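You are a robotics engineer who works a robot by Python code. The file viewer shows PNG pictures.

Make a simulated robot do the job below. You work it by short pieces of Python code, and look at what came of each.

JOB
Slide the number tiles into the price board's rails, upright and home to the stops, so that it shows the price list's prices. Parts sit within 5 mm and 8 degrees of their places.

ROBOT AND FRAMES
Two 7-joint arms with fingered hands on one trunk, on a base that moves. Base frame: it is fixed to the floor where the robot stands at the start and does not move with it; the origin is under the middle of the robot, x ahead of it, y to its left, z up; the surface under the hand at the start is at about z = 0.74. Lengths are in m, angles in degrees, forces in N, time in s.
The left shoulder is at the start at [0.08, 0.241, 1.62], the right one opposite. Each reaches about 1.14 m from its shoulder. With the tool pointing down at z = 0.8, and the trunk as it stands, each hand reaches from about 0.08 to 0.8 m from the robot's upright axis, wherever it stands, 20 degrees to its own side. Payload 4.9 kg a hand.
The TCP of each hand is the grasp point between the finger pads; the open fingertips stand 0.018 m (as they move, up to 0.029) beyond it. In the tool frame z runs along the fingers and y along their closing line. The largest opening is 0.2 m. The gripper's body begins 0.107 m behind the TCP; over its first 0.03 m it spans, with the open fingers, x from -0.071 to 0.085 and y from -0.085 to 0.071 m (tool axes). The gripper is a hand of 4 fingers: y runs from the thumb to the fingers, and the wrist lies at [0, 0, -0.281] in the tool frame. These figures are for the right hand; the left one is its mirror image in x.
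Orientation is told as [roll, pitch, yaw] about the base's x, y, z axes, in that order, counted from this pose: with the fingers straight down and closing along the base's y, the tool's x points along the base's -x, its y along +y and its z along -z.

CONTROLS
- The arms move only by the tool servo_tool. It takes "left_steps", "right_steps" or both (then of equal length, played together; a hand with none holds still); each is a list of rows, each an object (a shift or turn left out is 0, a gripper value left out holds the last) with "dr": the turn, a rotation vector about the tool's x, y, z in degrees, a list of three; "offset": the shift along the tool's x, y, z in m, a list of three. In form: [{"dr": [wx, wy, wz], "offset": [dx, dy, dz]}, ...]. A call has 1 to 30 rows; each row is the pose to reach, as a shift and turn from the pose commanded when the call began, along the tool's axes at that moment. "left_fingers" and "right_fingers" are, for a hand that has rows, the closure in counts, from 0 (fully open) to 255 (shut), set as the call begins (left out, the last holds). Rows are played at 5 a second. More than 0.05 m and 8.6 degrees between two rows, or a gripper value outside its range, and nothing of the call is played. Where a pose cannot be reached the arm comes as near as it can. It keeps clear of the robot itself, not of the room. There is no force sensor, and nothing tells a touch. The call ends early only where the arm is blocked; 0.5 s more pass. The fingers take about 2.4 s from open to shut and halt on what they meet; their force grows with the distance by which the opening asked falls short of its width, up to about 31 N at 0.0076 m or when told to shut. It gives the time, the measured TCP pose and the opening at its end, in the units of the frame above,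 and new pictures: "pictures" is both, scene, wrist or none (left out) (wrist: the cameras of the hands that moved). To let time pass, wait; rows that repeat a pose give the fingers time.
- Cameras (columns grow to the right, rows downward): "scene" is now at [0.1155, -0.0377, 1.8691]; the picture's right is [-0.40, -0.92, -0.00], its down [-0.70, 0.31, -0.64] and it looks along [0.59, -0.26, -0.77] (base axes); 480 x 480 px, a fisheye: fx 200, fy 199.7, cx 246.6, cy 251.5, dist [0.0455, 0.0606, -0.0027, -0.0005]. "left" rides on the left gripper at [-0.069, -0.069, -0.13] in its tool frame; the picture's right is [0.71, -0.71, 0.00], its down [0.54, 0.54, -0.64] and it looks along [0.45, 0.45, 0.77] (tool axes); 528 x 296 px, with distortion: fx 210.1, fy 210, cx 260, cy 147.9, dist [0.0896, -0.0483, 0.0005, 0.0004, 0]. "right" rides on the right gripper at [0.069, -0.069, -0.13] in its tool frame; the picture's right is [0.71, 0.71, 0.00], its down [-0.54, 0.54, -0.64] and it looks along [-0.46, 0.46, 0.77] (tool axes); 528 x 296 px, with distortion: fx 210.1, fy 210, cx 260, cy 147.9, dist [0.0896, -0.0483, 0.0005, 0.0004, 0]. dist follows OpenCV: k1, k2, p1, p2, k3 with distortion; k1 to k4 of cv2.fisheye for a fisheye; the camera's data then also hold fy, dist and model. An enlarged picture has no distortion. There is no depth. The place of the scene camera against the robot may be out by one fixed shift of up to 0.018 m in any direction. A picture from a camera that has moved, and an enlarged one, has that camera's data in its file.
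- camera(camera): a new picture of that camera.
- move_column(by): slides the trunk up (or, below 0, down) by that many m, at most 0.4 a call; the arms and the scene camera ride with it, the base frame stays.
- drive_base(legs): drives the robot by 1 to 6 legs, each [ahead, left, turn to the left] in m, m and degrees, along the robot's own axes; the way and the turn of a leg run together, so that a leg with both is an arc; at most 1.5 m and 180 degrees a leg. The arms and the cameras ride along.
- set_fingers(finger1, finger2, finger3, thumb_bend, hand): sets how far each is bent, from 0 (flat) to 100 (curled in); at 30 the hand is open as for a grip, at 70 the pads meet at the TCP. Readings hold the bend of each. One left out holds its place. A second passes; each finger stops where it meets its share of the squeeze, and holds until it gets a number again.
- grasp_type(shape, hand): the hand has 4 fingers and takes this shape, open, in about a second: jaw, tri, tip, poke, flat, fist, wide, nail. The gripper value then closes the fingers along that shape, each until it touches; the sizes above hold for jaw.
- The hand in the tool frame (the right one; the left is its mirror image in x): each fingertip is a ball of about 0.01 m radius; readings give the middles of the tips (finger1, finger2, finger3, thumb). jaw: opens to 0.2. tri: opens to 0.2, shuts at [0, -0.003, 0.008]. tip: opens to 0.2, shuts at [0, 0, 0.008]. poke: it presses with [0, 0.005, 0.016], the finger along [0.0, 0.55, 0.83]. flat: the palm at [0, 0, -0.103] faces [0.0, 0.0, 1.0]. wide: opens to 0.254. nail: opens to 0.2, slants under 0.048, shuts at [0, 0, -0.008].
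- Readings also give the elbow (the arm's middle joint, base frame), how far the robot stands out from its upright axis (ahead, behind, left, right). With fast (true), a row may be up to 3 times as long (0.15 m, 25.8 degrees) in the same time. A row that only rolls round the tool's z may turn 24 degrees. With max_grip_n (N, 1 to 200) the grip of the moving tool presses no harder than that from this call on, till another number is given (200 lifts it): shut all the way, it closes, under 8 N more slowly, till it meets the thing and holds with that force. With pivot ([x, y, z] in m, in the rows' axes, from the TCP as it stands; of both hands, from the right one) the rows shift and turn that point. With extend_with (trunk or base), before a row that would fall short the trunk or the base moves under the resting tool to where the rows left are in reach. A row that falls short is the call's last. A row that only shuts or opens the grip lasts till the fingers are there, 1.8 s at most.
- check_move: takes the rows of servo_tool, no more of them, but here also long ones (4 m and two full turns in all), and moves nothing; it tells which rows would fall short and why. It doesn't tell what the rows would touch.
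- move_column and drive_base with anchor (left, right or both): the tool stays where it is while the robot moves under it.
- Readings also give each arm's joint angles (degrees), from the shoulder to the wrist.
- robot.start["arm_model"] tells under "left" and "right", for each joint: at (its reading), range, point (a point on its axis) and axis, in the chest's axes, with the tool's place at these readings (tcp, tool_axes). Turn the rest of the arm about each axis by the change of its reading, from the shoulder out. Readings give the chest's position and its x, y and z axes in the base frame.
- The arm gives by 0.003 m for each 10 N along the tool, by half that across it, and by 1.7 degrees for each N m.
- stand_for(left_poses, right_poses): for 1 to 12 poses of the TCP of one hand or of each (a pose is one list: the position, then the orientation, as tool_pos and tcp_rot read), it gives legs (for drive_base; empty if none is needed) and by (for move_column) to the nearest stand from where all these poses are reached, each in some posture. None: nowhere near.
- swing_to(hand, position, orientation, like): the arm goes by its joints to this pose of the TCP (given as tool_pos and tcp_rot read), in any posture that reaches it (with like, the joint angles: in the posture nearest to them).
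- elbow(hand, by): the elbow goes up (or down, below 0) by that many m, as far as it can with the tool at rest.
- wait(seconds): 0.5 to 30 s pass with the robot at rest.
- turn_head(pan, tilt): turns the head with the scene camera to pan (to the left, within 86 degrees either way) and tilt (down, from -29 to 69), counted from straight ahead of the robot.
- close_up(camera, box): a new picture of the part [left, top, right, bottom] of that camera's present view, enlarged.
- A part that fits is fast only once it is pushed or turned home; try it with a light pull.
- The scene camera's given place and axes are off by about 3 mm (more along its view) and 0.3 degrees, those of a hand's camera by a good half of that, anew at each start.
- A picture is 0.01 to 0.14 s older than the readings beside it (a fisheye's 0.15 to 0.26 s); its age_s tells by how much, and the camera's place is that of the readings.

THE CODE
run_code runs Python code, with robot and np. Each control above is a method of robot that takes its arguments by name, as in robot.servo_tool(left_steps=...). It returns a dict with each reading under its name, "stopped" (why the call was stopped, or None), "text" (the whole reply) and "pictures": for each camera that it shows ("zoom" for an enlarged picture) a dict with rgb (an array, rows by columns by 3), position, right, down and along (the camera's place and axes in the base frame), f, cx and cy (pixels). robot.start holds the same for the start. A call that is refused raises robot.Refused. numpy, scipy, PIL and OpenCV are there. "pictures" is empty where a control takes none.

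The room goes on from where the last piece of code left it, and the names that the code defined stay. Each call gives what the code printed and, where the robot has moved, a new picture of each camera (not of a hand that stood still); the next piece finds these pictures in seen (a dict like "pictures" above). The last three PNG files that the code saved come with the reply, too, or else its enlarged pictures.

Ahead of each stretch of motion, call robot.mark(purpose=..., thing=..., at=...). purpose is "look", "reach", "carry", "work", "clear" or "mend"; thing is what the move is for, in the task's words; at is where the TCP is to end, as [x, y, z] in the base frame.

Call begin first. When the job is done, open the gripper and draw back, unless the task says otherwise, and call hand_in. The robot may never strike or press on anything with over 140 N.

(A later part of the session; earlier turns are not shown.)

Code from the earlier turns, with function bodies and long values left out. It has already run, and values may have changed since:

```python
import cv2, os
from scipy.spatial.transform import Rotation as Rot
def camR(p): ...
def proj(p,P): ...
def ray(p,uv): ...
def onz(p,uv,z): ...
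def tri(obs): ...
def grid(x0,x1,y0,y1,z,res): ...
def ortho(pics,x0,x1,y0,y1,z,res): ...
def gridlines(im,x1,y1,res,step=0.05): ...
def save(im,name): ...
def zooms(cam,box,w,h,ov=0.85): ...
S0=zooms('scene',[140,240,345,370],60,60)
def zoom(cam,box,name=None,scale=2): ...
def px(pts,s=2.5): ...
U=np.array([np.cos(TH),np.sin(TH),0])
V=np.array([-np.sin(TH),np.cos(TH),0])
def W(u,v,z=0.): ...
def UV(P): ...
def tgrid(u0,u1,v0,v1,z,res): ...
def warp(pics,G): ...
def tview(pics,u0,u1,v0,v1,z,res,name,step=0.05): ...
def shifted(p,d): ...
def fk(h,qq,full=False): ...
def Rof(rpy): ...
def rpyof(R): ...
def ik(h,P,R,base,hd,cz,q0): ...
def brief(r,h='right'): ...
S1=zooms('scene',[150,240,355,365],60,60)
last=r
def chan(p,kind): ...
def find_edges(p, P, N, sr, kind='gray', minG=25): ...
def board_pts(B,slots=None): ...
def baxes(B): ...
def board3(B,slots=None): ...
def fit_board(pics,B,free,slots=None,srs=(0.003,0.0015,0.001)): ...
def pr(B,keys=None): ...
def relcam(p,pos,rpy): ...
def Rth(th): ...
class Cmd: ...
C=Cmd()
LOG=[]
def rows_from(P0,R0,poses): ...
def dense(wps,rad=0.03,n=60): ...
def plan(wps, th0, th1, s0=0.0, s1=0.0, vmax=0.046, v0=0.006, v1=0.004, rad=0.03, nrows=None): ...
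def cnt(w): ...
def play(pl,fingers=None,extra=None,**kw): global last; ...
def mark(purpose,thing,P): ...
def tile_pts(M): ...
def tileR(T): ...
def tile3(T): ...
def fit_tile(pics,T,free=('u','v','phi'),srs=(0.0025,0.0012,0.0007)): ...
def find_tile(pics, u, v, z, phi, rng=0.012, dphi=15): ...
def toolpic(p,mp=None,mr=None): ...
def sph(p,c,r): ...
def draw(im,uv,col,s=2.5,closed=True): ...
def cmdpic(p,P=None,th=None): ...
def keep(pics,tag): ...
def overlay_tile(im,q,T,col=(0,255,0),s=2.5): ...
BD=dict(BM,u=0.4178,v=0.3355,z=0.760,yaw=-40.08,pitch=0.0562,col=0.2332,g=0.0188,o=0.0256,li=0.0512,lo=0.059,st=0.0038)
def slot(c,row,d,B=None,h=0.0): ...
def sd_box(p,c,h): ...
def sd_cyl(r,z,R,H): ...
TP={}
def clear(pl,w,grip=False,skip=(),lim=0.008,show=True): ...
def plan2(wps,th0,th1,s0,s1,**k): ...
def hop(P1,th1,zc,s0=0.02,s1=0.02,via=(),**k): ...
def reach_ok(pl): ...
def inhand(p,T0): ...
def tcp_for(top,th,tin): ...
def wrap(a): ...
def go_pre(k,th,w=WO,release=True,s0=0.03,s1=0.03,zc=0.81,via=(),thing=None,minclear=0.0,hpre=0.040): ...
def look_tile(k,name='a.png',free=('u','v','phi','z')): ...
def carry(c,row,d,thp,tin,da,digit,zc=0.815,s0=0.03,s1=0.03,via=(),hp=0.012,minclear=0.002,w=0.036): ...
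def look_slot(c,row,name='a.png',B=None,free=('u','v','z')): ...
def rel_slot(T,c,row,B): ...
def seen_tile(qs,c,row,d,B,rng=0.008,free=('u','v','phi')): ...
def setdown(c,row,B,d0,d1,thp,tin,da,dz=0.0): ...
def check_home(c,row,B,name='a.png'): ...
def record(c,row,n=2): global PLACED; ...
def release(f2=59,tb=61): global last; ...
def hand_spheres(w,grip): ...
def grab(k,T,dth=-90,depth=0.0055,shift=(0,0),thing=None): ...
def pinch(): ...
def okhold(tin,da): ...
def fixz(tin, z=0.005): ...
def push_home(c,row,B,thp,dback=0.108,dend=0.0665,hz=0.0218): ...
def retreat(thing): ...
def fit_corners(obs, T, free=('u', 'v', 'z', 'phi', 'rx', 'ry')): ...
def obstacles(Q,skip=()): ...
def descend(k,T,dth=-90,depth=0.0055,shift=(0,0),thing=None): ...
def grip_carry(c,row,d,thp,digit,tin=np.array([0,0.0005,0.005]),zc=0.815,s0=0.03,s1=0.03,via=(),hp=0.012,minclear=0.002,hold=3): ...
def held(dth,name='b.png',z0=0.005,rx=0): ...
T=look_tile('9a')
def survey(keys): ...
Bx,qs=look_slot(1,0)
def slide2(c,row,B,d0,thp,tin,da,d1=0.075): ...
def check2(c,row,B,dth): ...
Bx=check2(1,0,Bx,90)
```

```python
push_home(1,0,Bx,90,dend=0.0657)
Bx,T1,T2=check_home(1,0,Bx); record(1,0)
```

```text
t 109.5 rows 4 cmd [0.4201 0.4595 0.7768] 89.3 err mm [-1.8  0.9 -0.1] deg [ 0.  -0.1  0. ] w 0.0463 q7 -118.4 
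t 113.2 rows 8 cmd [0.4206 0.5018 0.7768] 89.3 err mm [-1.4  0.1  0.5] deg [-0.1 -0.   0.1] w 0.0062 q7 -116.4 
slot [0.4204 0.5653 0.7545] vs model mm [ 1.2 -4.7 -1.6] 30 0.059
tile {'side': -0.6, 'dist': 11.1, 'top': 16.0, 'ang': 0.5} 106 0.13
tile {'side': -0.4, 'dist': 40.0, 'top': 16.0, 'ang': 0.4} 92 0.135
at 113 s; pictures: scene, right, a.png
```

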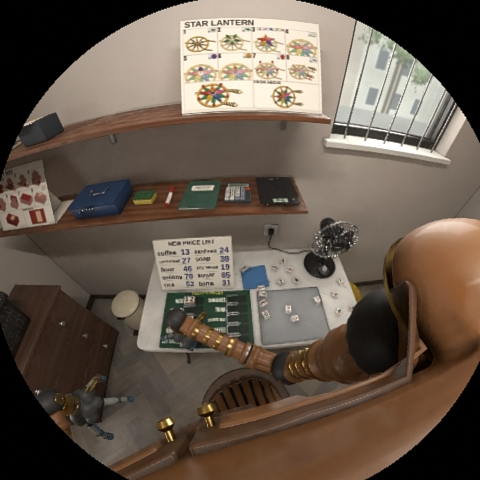

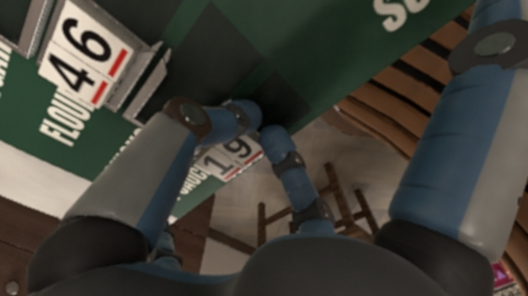

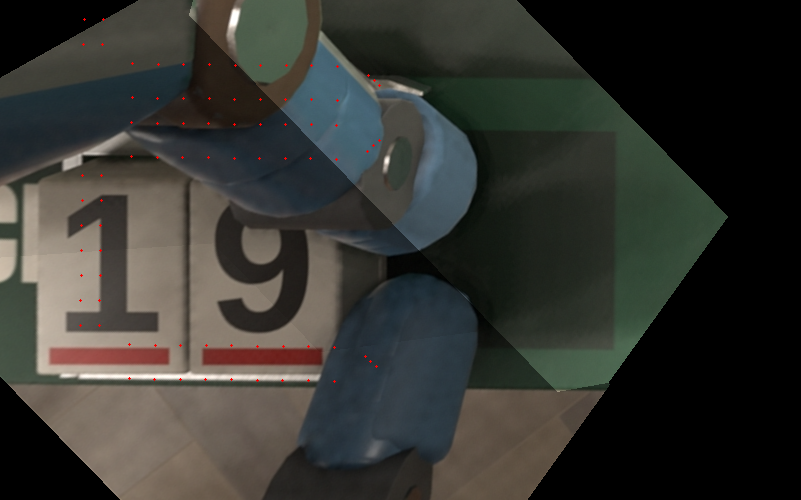

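```python
MNT_P=np.array([0.0686,-0.0692,-0.1293]); BD.update(u=0.4174,v=0.3359,z=0.7614,yaw=-40.08)
def Rth(th):
    th=complex(th); return Rof([0,0,th.real-39.5])@Rot.from_euler('y',th.imag,degrees=True).as_matrix()
def plan(wps,th0,th1,s0=0.0,s1=0.0,vmax=0.046,v0=0.006,v1=0.004,rad=0.03,nrows=None):
    P,s=dense(wps,rad); L=s[-1]
    f=np.clip((s-s0)/max(L-s0-s1,1e-6),0,1); th=th0+(th1-th0)*f
    v=np.minimum(vmax,np.minimum(np.sqrt(v0**2+2*0.010*s),np.sqrt(v1**2+2*0.007*(L-s))))
    c=np.r_[0,np.cumsum(np.maximum(np.diff(s)/v[1:],np.abs(np.diff(th))/8.4))]
    n=nrows or max(1,int(np.ceil(c[-1]-1e-6))); cc=np.linspace(0,c[-1],n+1)[1:]
    out=[(np.array([np.interp(x,c,P[:,k]) for k in range(3)]),np.interp(x,c,th).item()) for x in cc]
    out[-1]=(out[-1][0],th1); return out
def play(pl,fingers=None,extra=None,**kw):
    global last
    while pl:
        part,pl=pl[:30],pl[30:]
        a=dict(right_steps=rows_from(C.P,C.R,[(P,Rth(t)) for P,t in part]))
        if fingers is not None: a['right_fingers']=int(fingers); fingers=None
        a.update(kw); a.update(extra or {})
        r=robot.servo_tool(**a); last=r
        C.P=part[-1][0].copy(); C.th=part[-1][1]; C.R=Rth(C.th)
        LOG.append((C.P.copy(),C.th,r))
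        e=UV(np.array(r['right_tool_pos'])-C.P)*1e3; er=Rot.from_matrix(Rof(r['right_tcp_rot'])@C.R.T).as_rotvec(degrees=True)
        print('t',r['time'],'rows',len(part),'cmd',UV(C.P).round(4),np.round(C.th,1),'err mm',e.round(1),'deg',er.round(1),'w',r['right_gripper_width'],'q7',r['right_joint angles'][6],'STOPPED '+str(r['stopped']) if r['stopped'] else '')
        if r['stopped'] or np.abs(e).max()>6: print(r['text']); raise RuntimeError('move did not end as planned')
    return r
def descend(k,T,dth=-90,depth=0.0052,shift=(0,0),thing=None):
    t0=complex(C.th); th=t0.real+wrap(T['phi']+dth-t0.real)
    if t0.imag: th=th+1j*t0.imag
    g=W(T['u']+shift[0],T['v']+shift[1],T['z']+depth-0.008)-Rth(th)@[0,0.0003,0.008]+[0,0,0.008]-[0,0,0.0]
    g=W(T['u']+shift[0],T['v']+shift[1],T['z']+depth-0.008)-Rth(th)@[0,0.0003,0.008]
    pl=plan([C.P,g+[0,0,0.02],g],C.th,th,s1=0.02,rad=0.01)
    m,bad=clear(pl,last['right_gripper_width'],False,skip=(k,),lim=0.003)
    mark('reach',thing or 'number tile '+k[0],g)
    play(pl); TP.pop(k)
for tilt in (5,-5): print(tilt,UV(Rth(-54+1j*tilt)@[-0.146,0,-0.012]).round(3))
tl=5 if (Rth(-54+5j)@[-0.146,0,-0.012])[2]>0.012 else -5
retreat('soy sauce tiles')
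go_pre('8b',-53.8+1j*tl,w=0.047,release=False,s0=0.03,s1=0.06)
T=look_tile('8b')
Zf=zoom('right',[20,110,230,290],'b.png',2.5)
```

```text
5 [ 0.086 -0.119 -0.001]
-5 [ 0.085 -0.117  0.025]
t 114.2 rows 3 cmd [0.4203 0.4778 0.8008] 89.4 err mm [-2.3 -0.6  0. ] deg [ 0.  -0.1  0. ] w 0.0062 q7 -117.6 
rows 23 clear 0.0197
t 119.2 rows 23 cmd [ 0.7338 -0.0663  0.7962] (-53.8-5j) err mm [-2.8 -0.2  0.9] deg [ 0.2  0.2 -0. ] w 0.0487 q7 -56.4 
[0.0, 61.0, 0.0, 60.0] [[0.1462, -0.0007, -0.0133], [-0.0003, 0.0325, 0.0084], [-0.1459, -0.0002, -0.0129], [0.0, -0.0333, 0.0087]]
8b fixed z {'u': 0.7335, 'v': -0.0653, 'z': 0.7562, 'phi': -143.7933} 54 0.083 | free {'u': 0.7338, 'v': -0.0653, 'z': 0.7558, 'phi': -143.8191} 54 0.091
at 119 s; pictures: scene, right, a.png, b.png
```

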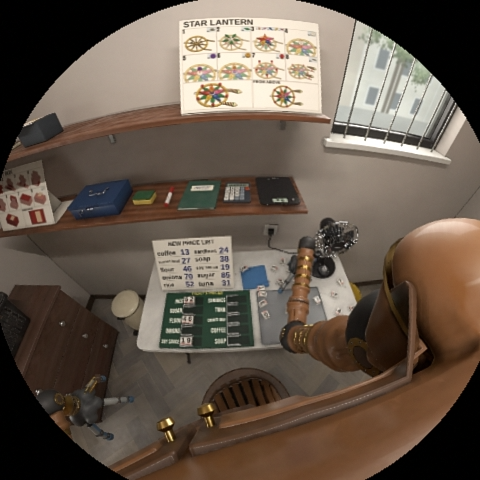

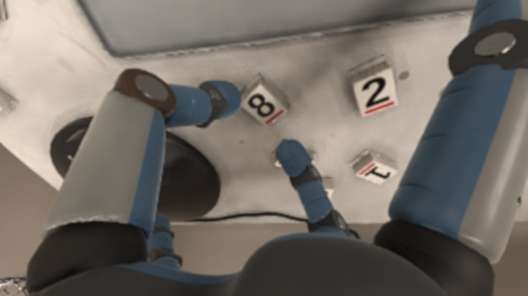

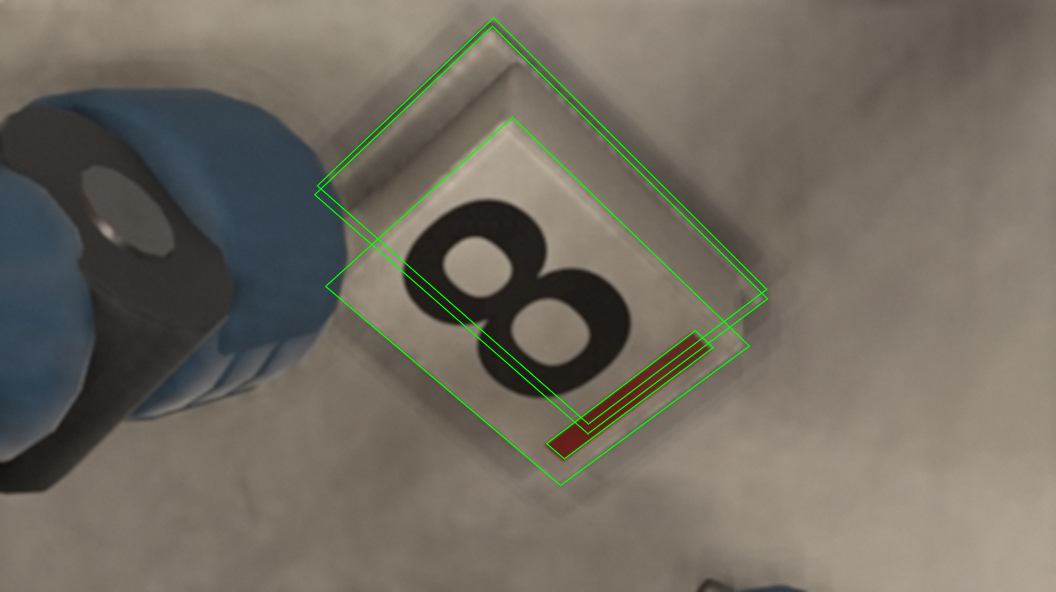

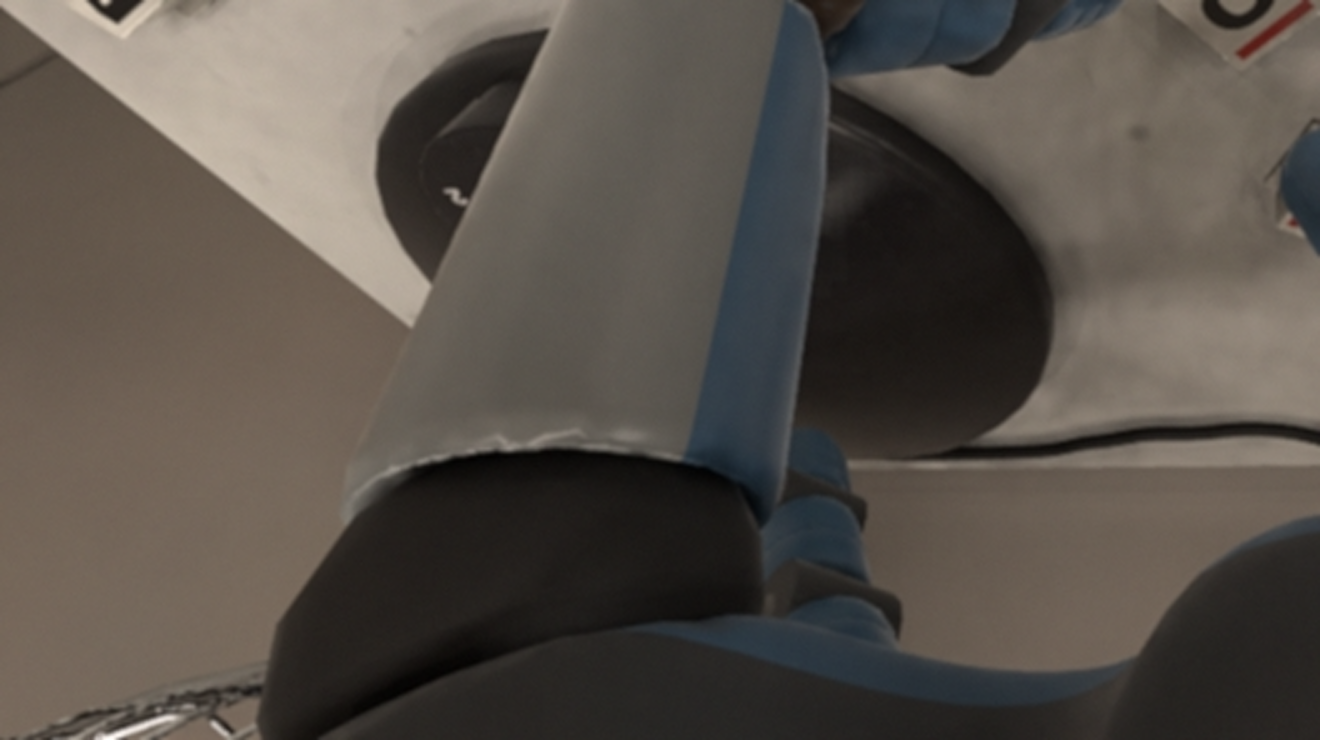

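```python
q=cmdpic(Zf); im=cv2.resize(Zf['rgb'],None,fx=2.5,fy=2.5,interpolation=cv2.INTER_CUBIC); im=(255*(im/255.)**0.55).astype(np.uint8)
t=np.linspace(0,2*np.pi,100)
for z,col in ((0.740,(0,255,0)),(0.755,(255,255,0))):
    draw(im,proj(q,np.array([W(0.836+0.107*np.cos(a),-0.246+0.107*np.sin(a),z) for a in t])),col)
save(im,'a.png')
print(UV(onz(q,px([(835,90),(950,160),(1054,310),(420,78),(376,170)]),0.742)).round(3))
for z in (0.745,0.755,0.765): print(UV(onz(q,px([(900,459),(1000,425),(430,280)]),z)).round(3))
Zs=zoom('scene',[300,240,345,285]); im=cv2.resize(Zs['rgb'],None,fx=2,fy=2,interpolation=cv2.INTER_CUBIC); save((255*(im/255.)**0.55).astype(np.uint8),'b.png')
survey(['2c','1c'])
```

```text
[[ 0.761 -0.178  0.742]
 [ 0.79  -0.156  0.742]
 [ 0.862 -0.146  0.742]
 [ 0.745 -0.295  0.742]
 [ 0.776 -0.34   0.742]]
[[ 0.957 -0.242  0.745]
 [ 0.931 -0.188  0.745]
 [ 0.825 -0.361  0.745]]
[[ 0.938 -0.23   0.755]
 [ 0.914 -0.179  0.755]
 [ 0.814 -0.343  0.755]]
[[ 0.92  -0.219  0.765]
 [ 0.897 -0.171  0.765]
 [ 0.803 -0.325  0.765]]
2c {'u': 0.7326, 'v': 0.027, 'z': 0.7562, 'phi': -158.4482} 59 0.282
1c {'u': 0.8345, 'v': 0.0485, 'z': 0.7562, 'phi': 56.8786} 60 0.137
at 119 s; pictures: a.png, b.png
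```

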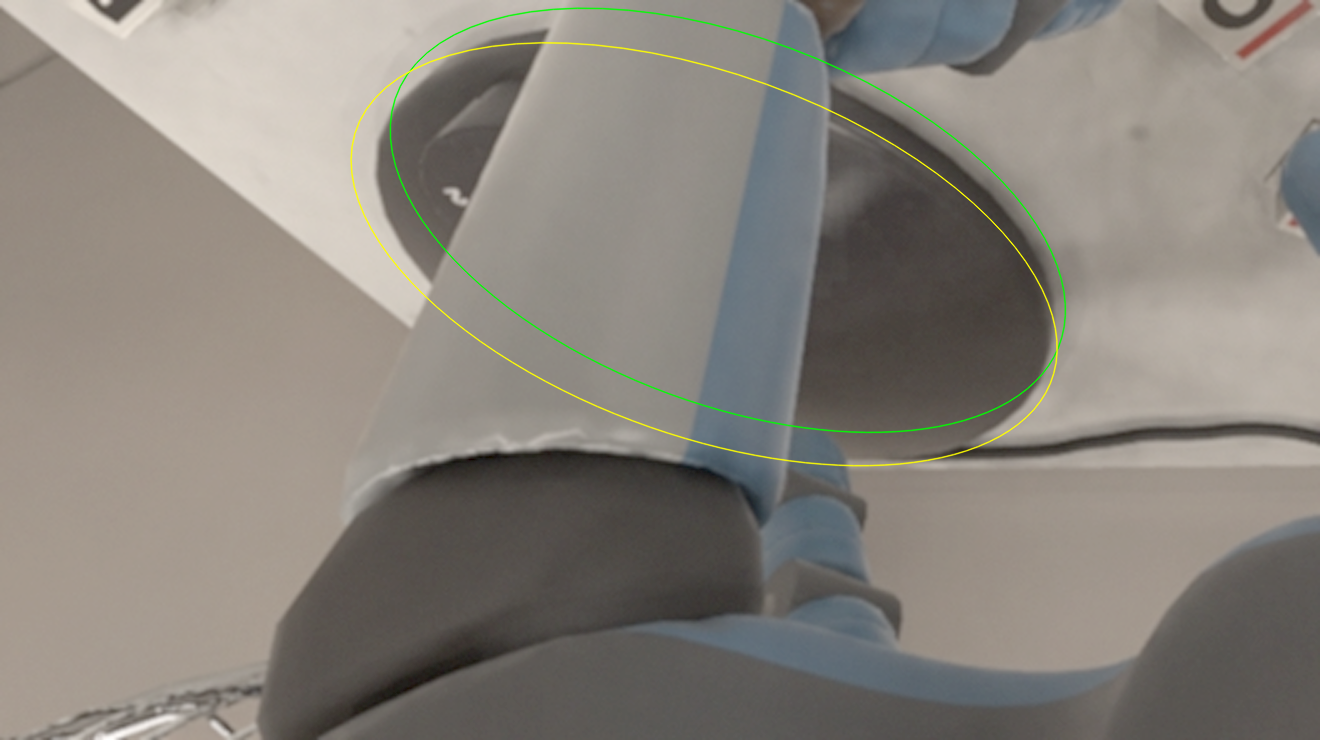

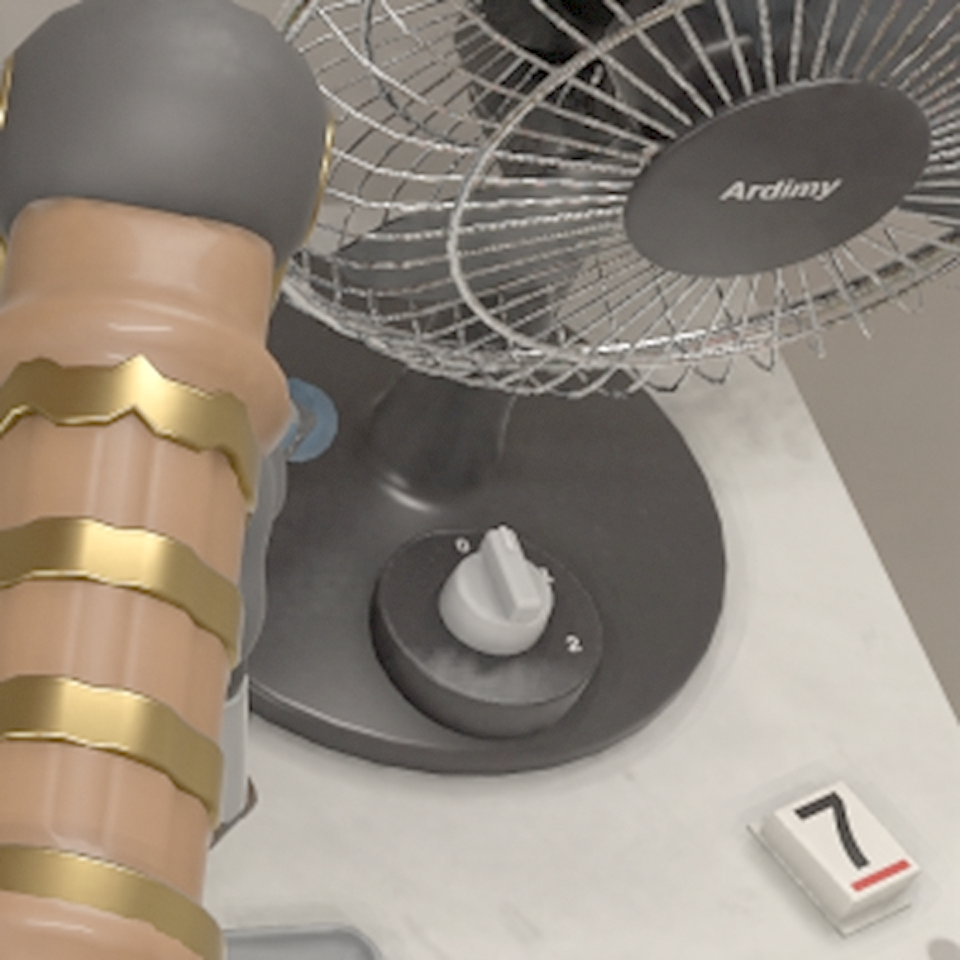

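```python
T['z']=0.756
descend('8b',T,dth=90)
grip_carry(1,3,0.083,90,'8',s0=0.05,s1=0.16,via=[(0.60,0.10,0.82)],zc=0.82,hp=0.013,hold=2)
Bx,qs=look_slot(1,3); tin,da=held(90,rx=5)
```

```text
t 120.5 rows 4 cmd [ 0.7331 -0.0649  0.7612] (-53.8-5j) err mm [-1.2  0.2  0.6] deg [0.2 0.2 0. ] w 0.0487 q7 -55.7 
rows 28 clear 0.0142
t 127.4 rows 28 cmd [0.588  0.4844 0.7897] 89.4 err mm [-1.5  0.1  0.5] deg [0.2 0.4 0.1] w 0.0338 q7 -135.3 
[22.0, 64.0, 17.0, 63.0] [[0.1216, 0.0, 0.0044], [0.0004, 0.0243, 0.0075], [-0.1269, 0.0005, 0.0021], [-0.0001, -0.0248, 0.0082]]
slot [0.5889 0.5669 0.7547] vs model mm [ 0.6 -0.5 -1. ] 132 0.052
in hand [-0.0009  0.      0.0045] tips mid -0.0003 turn -0.17 53 0.114 tilt -3.9 1.4
at 127 s; pictures: scene, right, a.png, b.png
```

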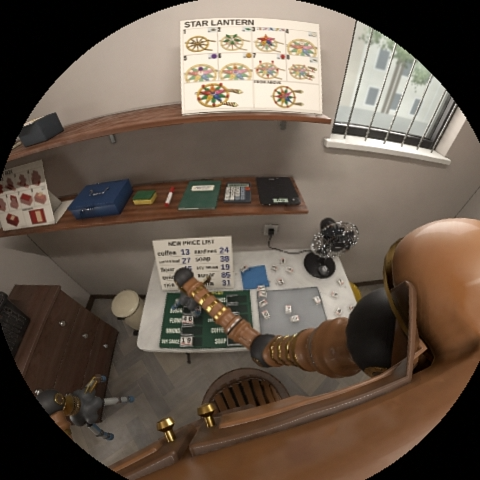

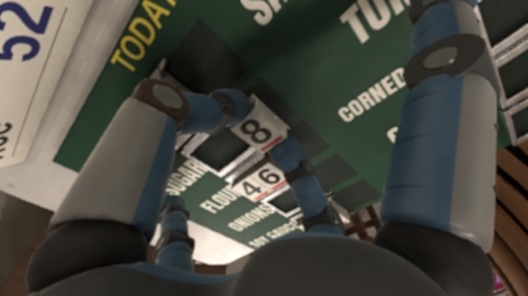

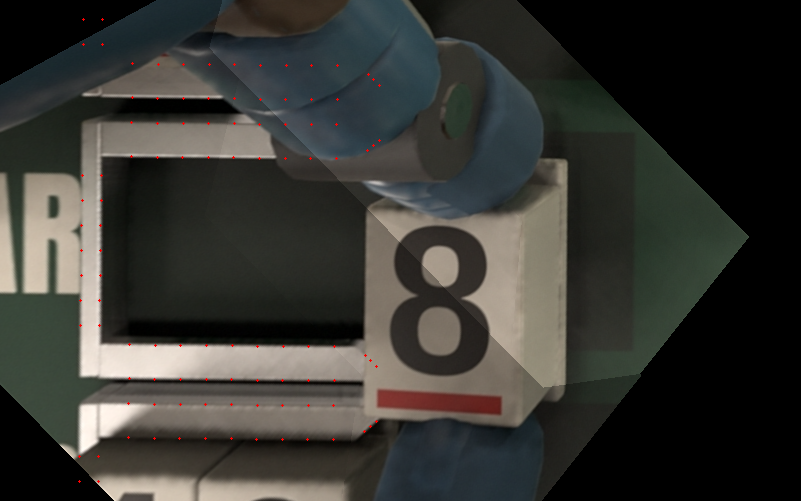

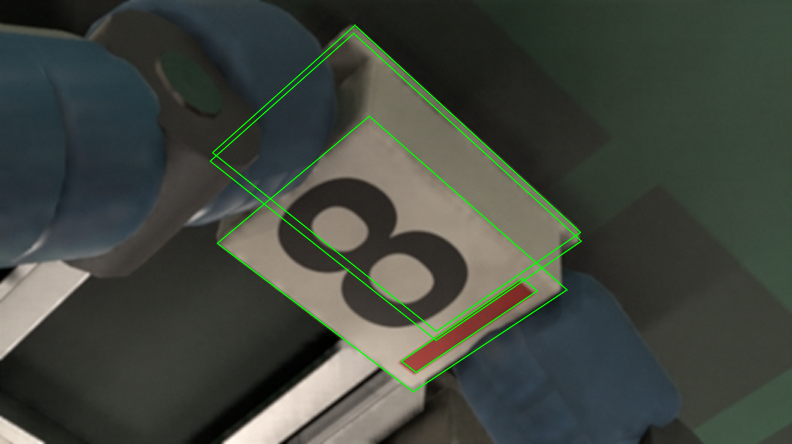

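```python
Bx['z']+=0.0003
r=setdown(1,3,Bx,0.080,0.075,90,np.array([-0.0005,0.0002,0.0048]),0,dz=0.001)
record(1,3,1)
go_pre('5c',-1.0,w=0.047,s0=0.22,s1=0.05)
T=look_tile('5c'); survey(['7b','9b','4b'])
```

```text
t 128.6 rows 4 cmd [0.5884 0.4914 0.7768] 89.4 err mm [-1.8  0.4  1.2] deg [0.1 0.2 0.1] w 0.0338 q7 -134.7 
rows 25 clear 0.0186
t 135.7 rows 25 cmd [ 0.5172 -0.3556  0.7962] -1.0 err mm [-0.1  0.1  0.7] deg [ 0.2  0.2 -0. ] w 0.0479 q7 -157.4 
[0.0, 61.0, 0.0, 60.0] [[0.146, 0.0004, -0.0123], [0.0004, 0.0329, 0.0095], [-0.1424, 0.0004, -0.0094], [0.0001, -0.0332, 0.0085]]
5c fixed z {'u': 0.5177, 'v': -0.3576, 'z': 0.7562, 'phi': -89.859} 53 0.118 | free {'u': 0.5183, 'v': -0.3569, 'z': 0.7548, 'phi': -89.771} 54 0.1
7b {'u': 0.6959, 'v': -0.3414, 'z': 0.7562, 'phi': 19.9778} 60 0.14
9b {'u': 0.6161, 'v': -0.2696, 'z': 0.7562, 'phi': 161.2875} 18 0.383
4b {'u': 0.5095, 'v': -0.2634, 'z': 0.7562, 'phi': -43.8785} 50 0.19
at 136 s; pictures: scene, right, a.png
```

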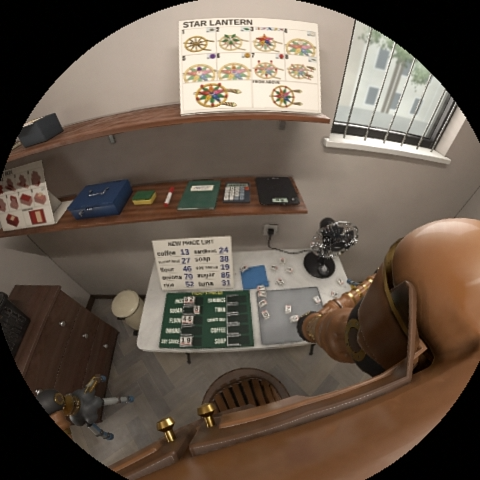

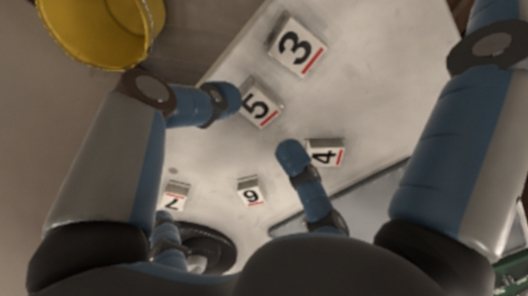

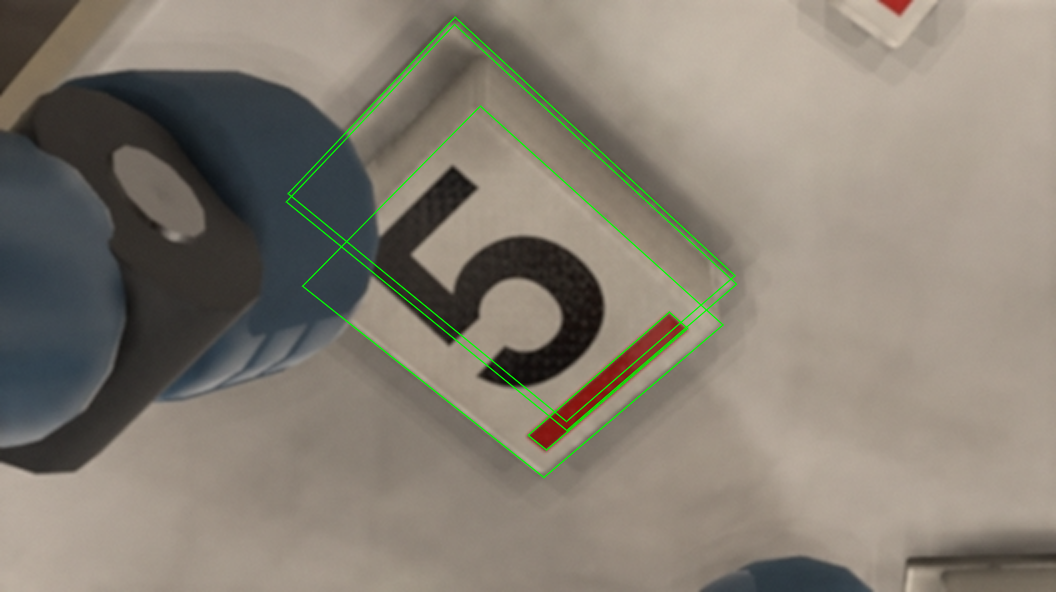

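```python
survey(['3c'])
T.update(u=0.518,v=-0.3572,z=0.7554)
descend('5c',T,dth=90)
grip_carry(1,3,0.112,90,'5',s0=0.03,s1=0.25,hold=2)
Bx,qs=look_slot(1,3); T1=seen_tile(qs,1,3,0.075,Bx); tin,da=held(90); okhold(tin,da)
```

```text
3c {'u': 0.4612, 'v': -0.3701, 'z': 0.7562, 'phi': -78.8519} 47 0.142
t 136.7 rows 4 cmd [ 0.518  -0.3575  0.7606] 0.2 err mm [-1.   1.5  1.5] deg [ 0.3  0.2 -0.1] w 0.0479 q7 -158.3 
rows 26 clear 0.0132
t 143.6 rows 26 cmd [0.5877 0.4554 0.7887] 89.4 err mm [-2.1  0.6  0.7] deg [-0.2  0.2  0.1] w 0.0345 q7 -136.3 
[18.0, 64.0, 26.0, 63.0] [[0.1236, 0.0006, 0.0031], [-0.0002, 0.0254, 0.0071], [-0.1161, -0.0005, 0.0065], [0.0005, -0.0248, 0.0066]]
slot [0.5887 0.5664 0.7551] vs model mm [ 0.3 -1.  -0.6] 200 0.07
tile {'side': -0.0, 'dist': 73.7, 'top': 16.0, 'ang': 0.7} 221 0.096
in hand [-0.0013  0.0002  0.0062] tips mid 0.0003 turn 0.05 51 0.081 tilt 0.7 -1.0
at 144 s; pictures: scene, right, a.png, b.png
```

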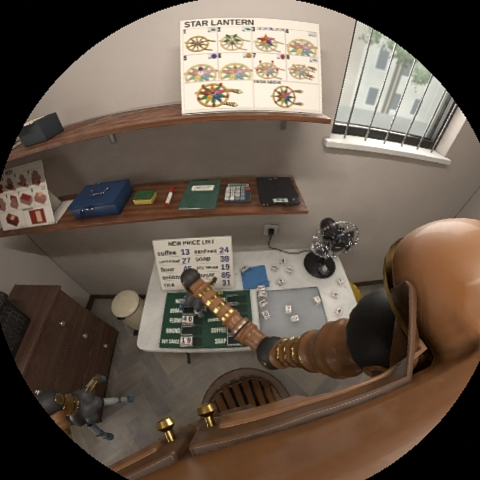

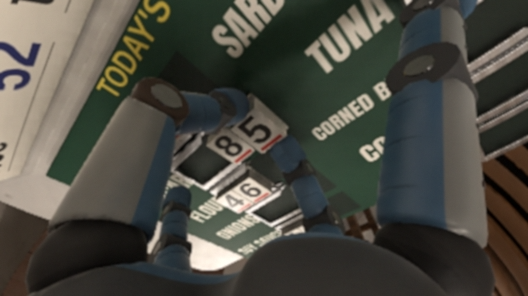

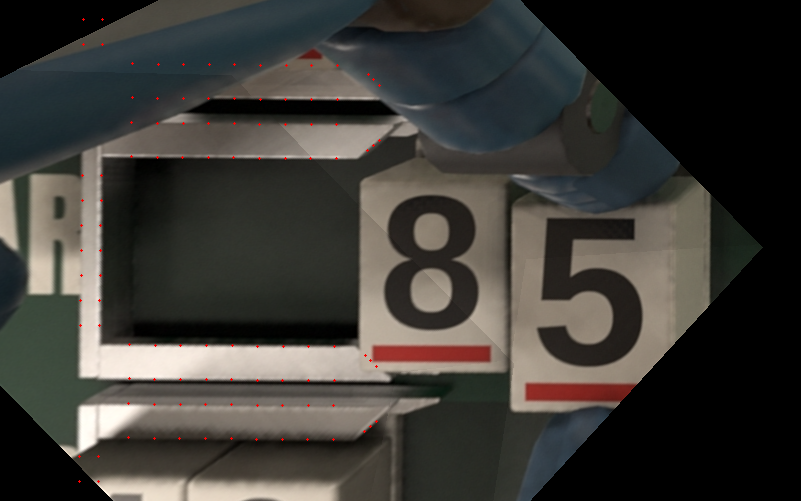

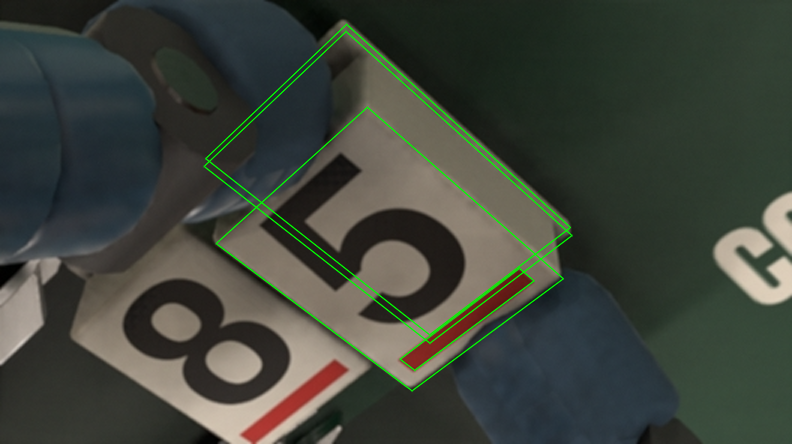

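```python
def check_home(c,row,B,name='a.png'):
    Bx,qs=look_slot(c,row,name,B=B)
    if C.th>0: Bx=B
    T1=seen_tile(qs,c,row,0.0145,Bx,rng=0.006); T2=seen_tile(qs,c,row,0.043,Bx,rng=0.006)
    return Bx,T1,T2
slide2(1,3,Bx,0.1065,90,tin,da)
Bx=check2(1,3,Bx,90)
push_home(1,3,Bx,90,dend=0.0658)
Bx,T1,T2=check_home(1,3,Bx,'c.png'); record(1,3)
```

```text
t 145.5 rows 7 cmd [0.588  0.4901 0.7773] 89.4 err mm [-3.   0.9  0.5] deg [-0.2  0.2  0.1] w 0.0345 q7 -134.0 
slot [0.5889 0.5662 0.7553] vs model mm [ 0.6 -1.1 -0.4] 118 0.03
tile {'side': -0.1, 'dist': 46.6, 'top': 16.0, 'ang': 0.8} 140 0.163
in hand [-0.0005 -0.0005  0.0052] tips mid 0.0003 turn 0.29 54 0.057 tilt 0.4 -0.5
held {'side': 0.3, 'dist': 75.7, 'top': 16.8, 'ang': 0.2}
t 147.6 rows 4 cmd [0.5881 0.4582 0.7771] 89.4 err mm [-1.2 -0.2 -0. ] deg [-0.2  0.1  0.1] w 0.0467 q7 -136.0 
t 151.0 rows 8 cmd [0.5886 0.5004 0.7771] 89.4 err mm [-1.9 -0.5  0.3] deg [-0.2  0.2  0.1] w 0.0065 q7 -133.9 
slot [0.5914 0.5653 0.7589] vs model mm [ 3.  -2.   3.2] 36 0.097
tile {'side': -0.5, 'dist': 13.4, 'top': 16.0, 'ang': 0.3} 110 0.089
tile {'side': -0.2, 'dist': 41.9, 'top': 16.0, 'ang': -0.9} 94 0.196
at 151 s; pictures: scene, right, a.png, b.png, c.png
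```

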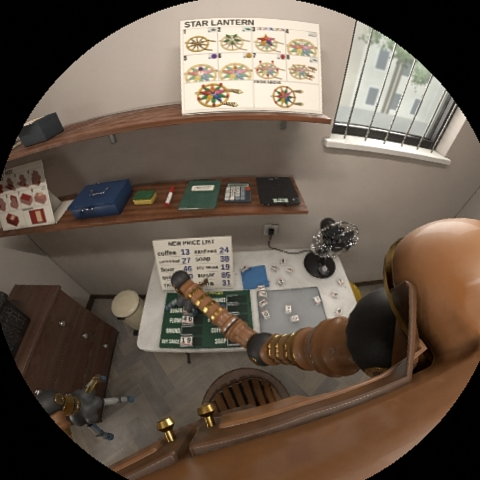

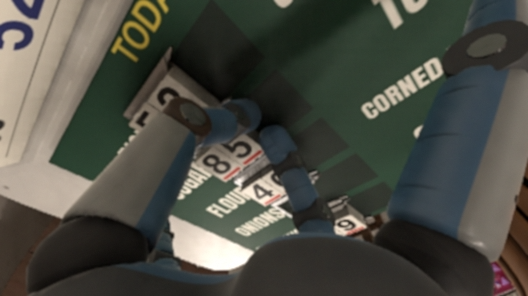

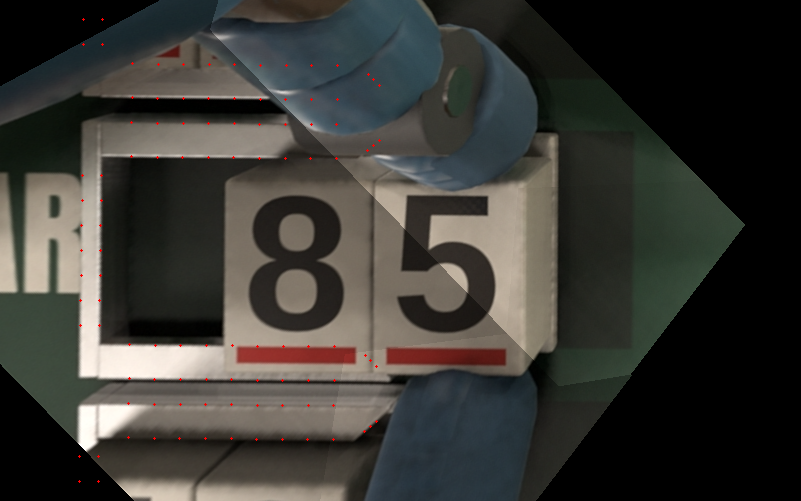

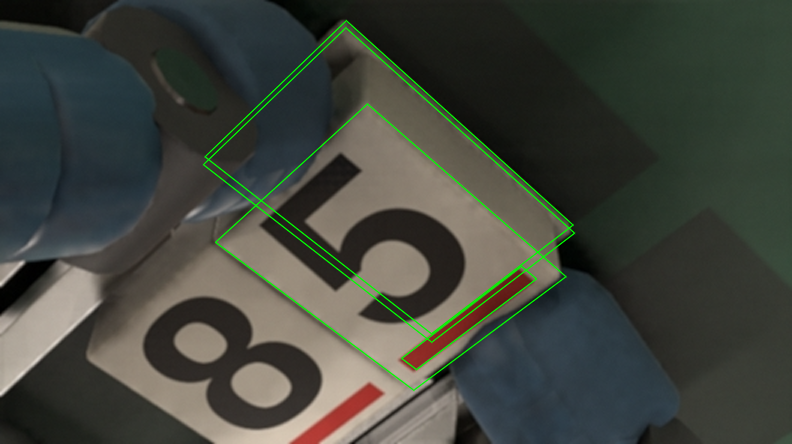

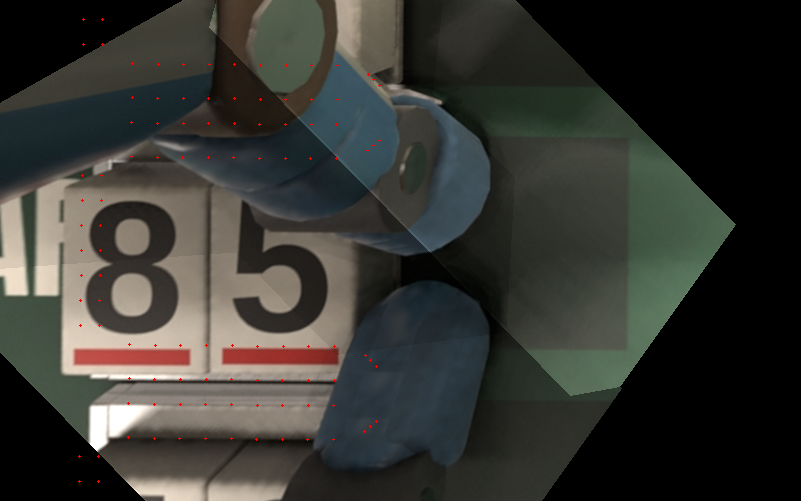

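```python
Zfan=shifted(zoom('scene',[295,205,375,285]),-W(0.015,0.007))
Sa=[shifted(p,-W(0.0125,0.011)) for p in S0]; Sb=[shifted(p,-W(0.0145,0.010)) for p in S1]
vs=np.arange(-0.05,-0.45,-0.0008); zs=np.arange(1.18,0.80,-0.0008); Zz,Vv=np.meshgrid(zs,vs,indexing='ij')
ims=[]
for uu in (0.78,):
    G=uu*U+Vv[...,None]*V+Zz[...,None]*np.array([0,0,1.])
    ims.append(np.hstack([warp(pp,G) for pp in (Sa,Sb,[Zfan])]))
save(np.vstack(ims),'a.png')
save(cv2.resize(Zfan['rgb'],None,fx=2,fy=2,interpolation=cv2.INTER_CUBIC),'b.png')
```

```text
at 151 s; pictures: a.png, b.png
```

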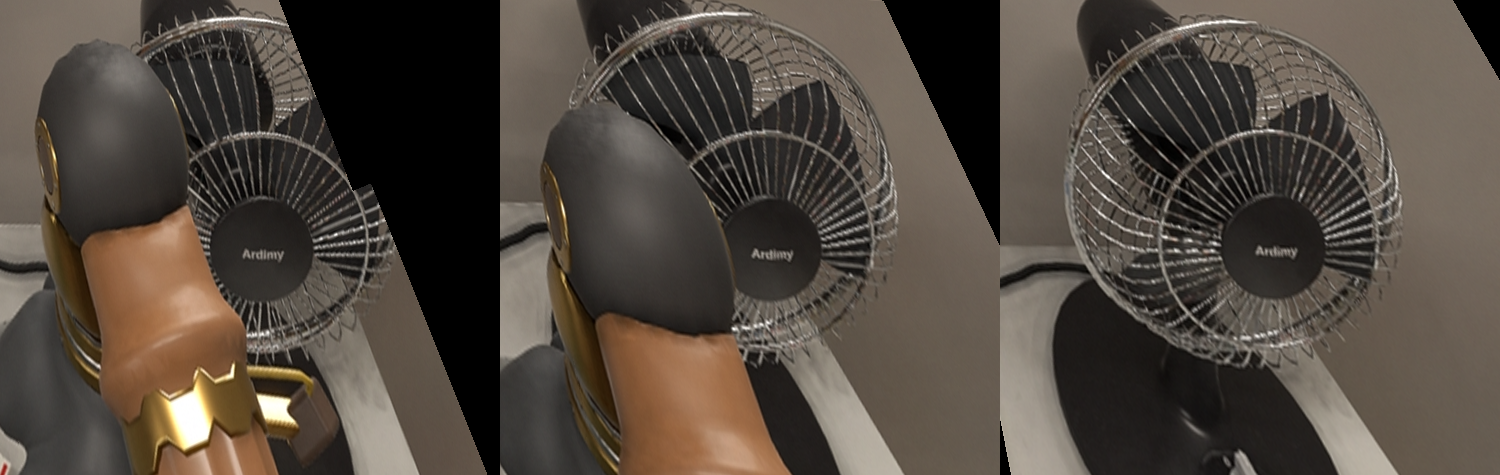

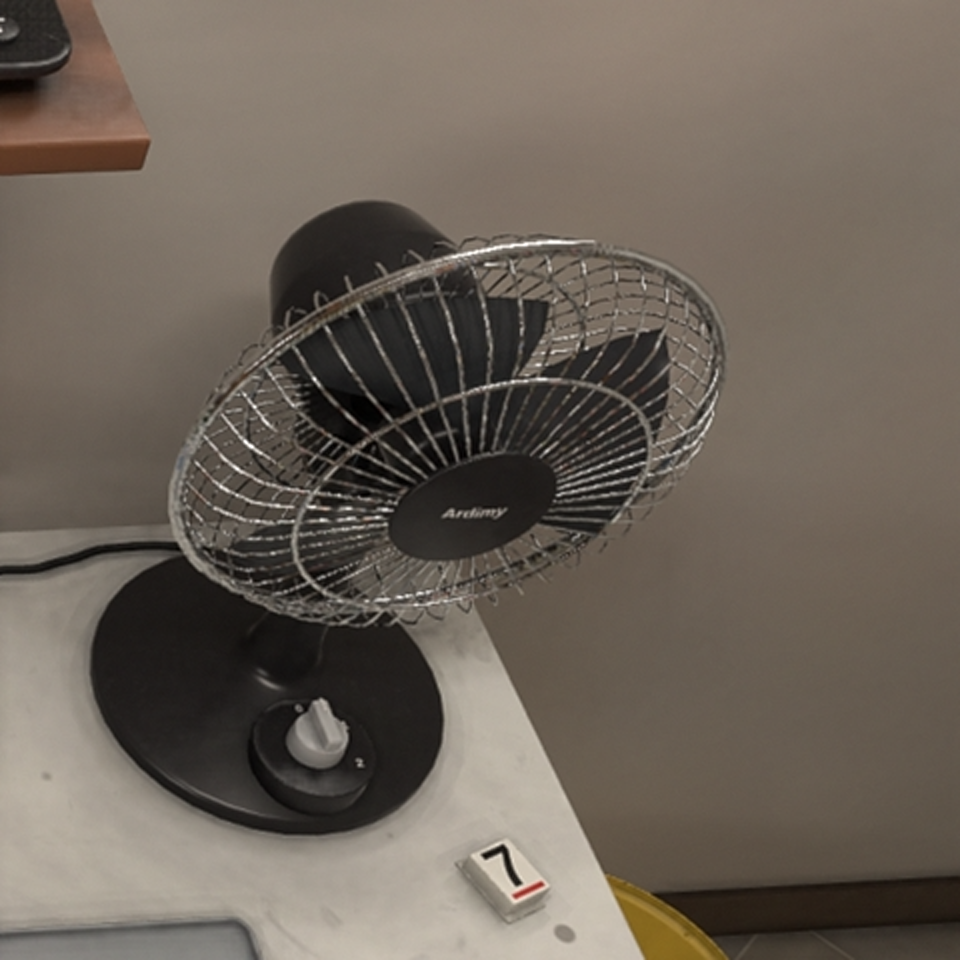

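```python
_hs1=hand_spheres
def hand_spheres(w,grip):
    S,nm=_hs1(w,grip); k=nm.index('body'); S[k,3]=0.056
    ex=[(a*0.046,b*0.046,-0.124,0.026) for a,b in((1,0),(-1,0),(0,1),(0,-1))]
    return np.vstack([S,ex]),nm+['lobe']*4
_obs2=obstacles
def obstacles(Q,skip=()):
    o=_obs2(Q,skip); u,v,z=Q[:,0],Q[:,1],Q[:,2]
    o['cage']=sd_cyl(np.hypot(v+0.25,z-1.005),u-0.82,0.134,0.055); return o
retreat('sugar tiles')
T=TP['7b']; P=W(T['u']-0.014,T['v']-0.004,T['z']+0.032)
pl=plan([C.P,C.P+[0,0,0.012],W(0.56,0.25,0.812),W(0.56,-0.33,0.805),W(0.64,-0.345,0.792),P],C.th,-70.0,0.15,0.13,rad=0.1)
m,bad=clear(pl,0.047,False,lim=0.015); print(len(pl),m)
if m>0.004 and reach_ok(pl):
    mark('reach','number tile 7',W(T['u'],T['v'],T['z']+0.005))
    play(pl,fingers=cnt(0.047)); T=look_tile('7b')
    Zs=zoom('scene',[295,225,375,305],'b.png',2)
```

```text
t 152.1 rows 3 cmd [0.5883 0.4764 0.8011] 89.4 err mm [-1.9  0.4  0.8] deg [-0.1 -0.  -0. ] w 0.0065 q7 -135.4 
near: {'cage': (0.0088, 'base', 29.0), '7b': (0.0117, 'tip', 28.75)}
30 0.0088
t 159.0 rows 30 cmd [ 0.6819 -0.3454  0.7882] -70.0 err mm [-0.5  0.1 -1.1] deg [ 0.2 -0.1 -0.1] w 0.0451 q7 -77.4 
7b fixed z {'u': 0.6946, 'v': -0.341, 'z': 0.7562, 'phi': 20.7974} 43 0.066 | free {'u': 0.6955, 'v': -0.3415, 'z': 0.7545, 'phi': 20.4167} 43 0.068
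at 159 s; pictures: scene, right, a.png, b.png
```

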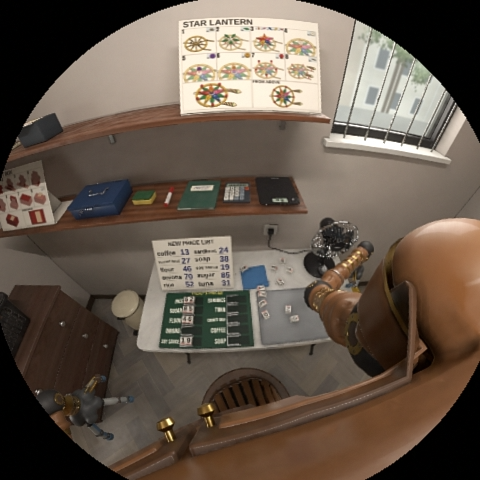

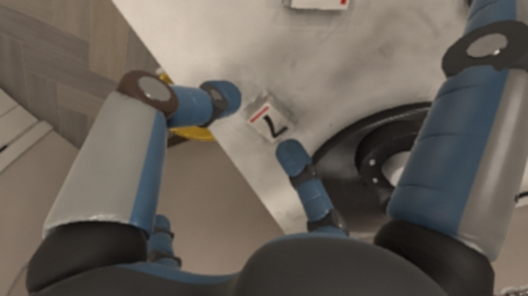

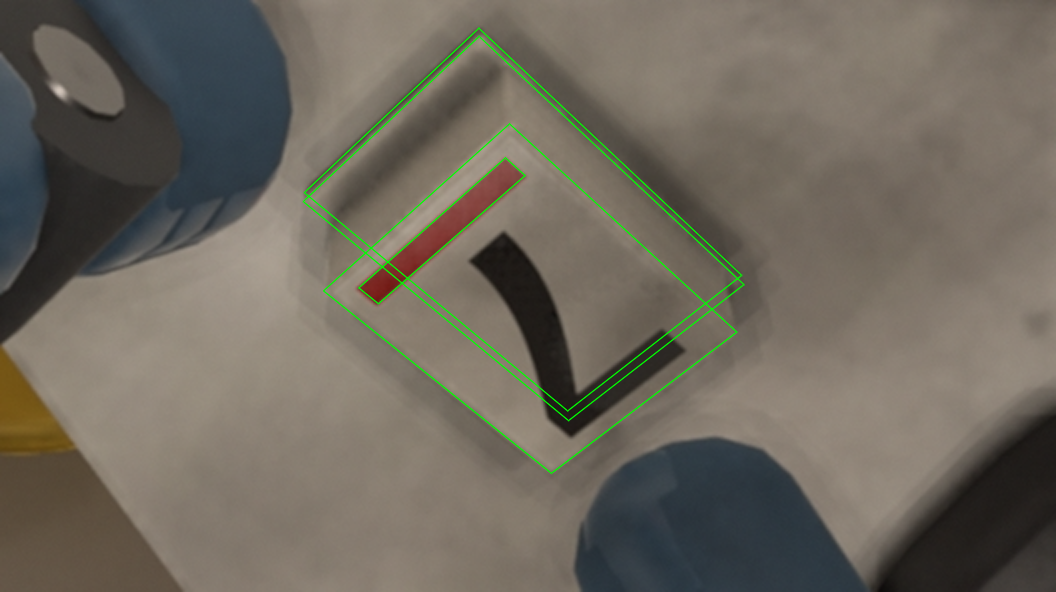

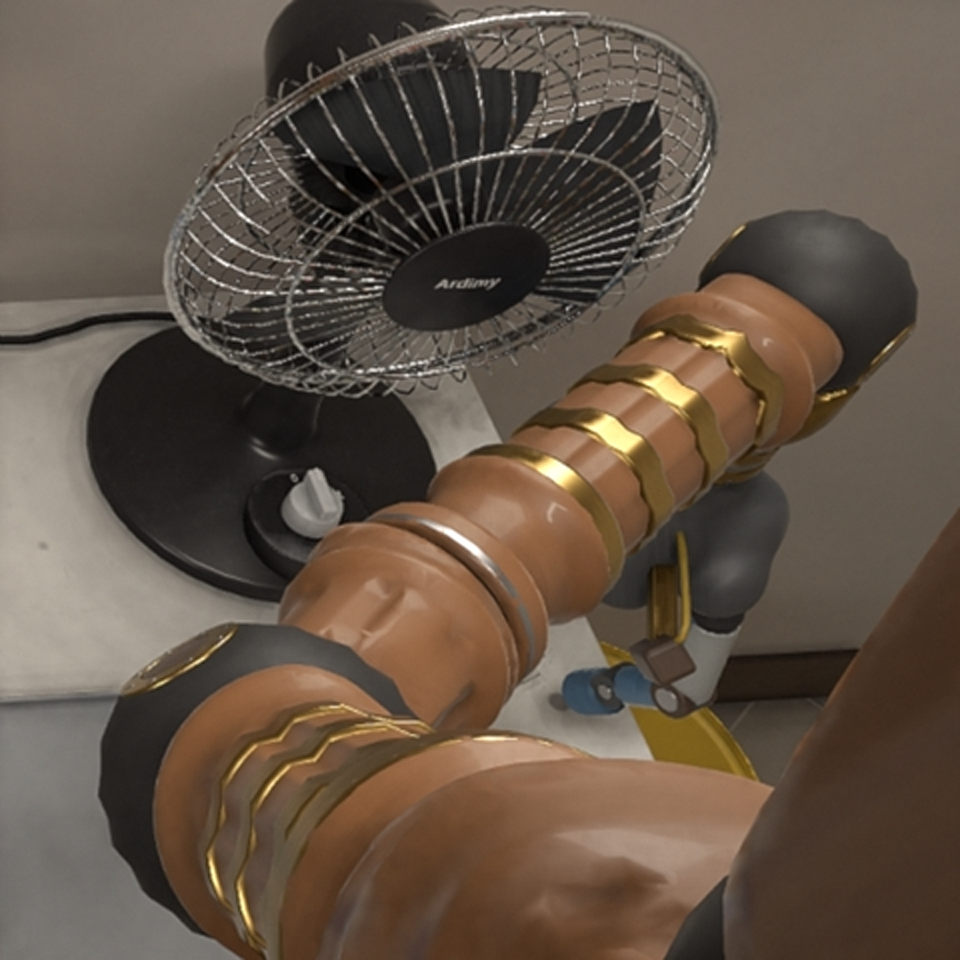

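```python
T.update(u=0.695,v=-0.3412,z=0.7558,phi=20.6)
th=T['phi']-90; g=W(T['u'],T['v'],T['z']+0.0052)-Rth(th)@[0,0.0003,0]
pl=[(C.P+(g-C.P)*[0.35,0.35,0.06],th),(C.P+(g-C.P)*[0.85,0.85,0.22],th),(g+[0,0,0.014],th),(g+[0,0,0.005],th),(g,th)]
print(clear(pl,0.046,False,skip=('7b',),lim=0.012))
mark('reach','number tile 7',g); play(pl); TP.pop('7b')
c,row=1,1; th=-90+BD['yaw']+39.5; tin=np.array([0,0.0005,0.005]); P=tcp_for(slot(c,row,0.082,h=0.028),th,tin)
pl=plan([C.P,C.P+[0,0,0.014],C.P+W(-0.05,0.0,0.04),W(0.52,-0.15,0.815),W(0.475,0.485,0.815),P],C.th,th,0.10,0.05,rad=0.05)
m,bad=clear(pl[1:],0.036,True); print(len(pl),m)
pl=[(C.P.copy(),C.th)]*2+pl
if m>0.002 and reach_ok(pl):
    mark('carry','number tile 7 for onions',tcp_for(slot(c,row,0.074,h=0.016),th,tin))
    play(pl,fingers=cnt(0.026),max_grip_n=10)
    Bx,qs=look_slot(1,1); tin,da=held(-90)
```

```text
near: {'fanbase': (0.0078, 'dip', 4.0), 'fanknob': (0.0118, 'pip', 4.0), 'cage': (-0.0012, 'base', 1.0)}
(-0.0012, {'fanbase': (0.0078, 'dip', 4.0), 'fanknob': (0.0118, 'pip', 4.0), 'cage': (-0.0012, 'base', 1.0)})
t 160.4 rows 5 cmd [ 0.6947 -0.3413  0.761 ] -69.4 err mm [-1.1  1.   0.2] deg [ 0.3 -0.  -0.1] w 0.0451 q7 -76.0 
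26 0.0132
t 167.9 rows 28 cmd [0.4746 0.4865 0.7887] -90.6 err mm [-1.8  0.1  0.8] deg [0.1 0.  0.2] w 0.0322 q7 58.9 
slot [0.4759 0.5689 0.7558] vs model mm [-0.1  0.4  0.1] 184 0.073
in hand [-0.0003  0.0003  0.0051] tips mid 0.0 turn -0.21 58 0.114 tilt -0.9 0.4
at 168 s; pictures: scene, right, a.png, b.png
```

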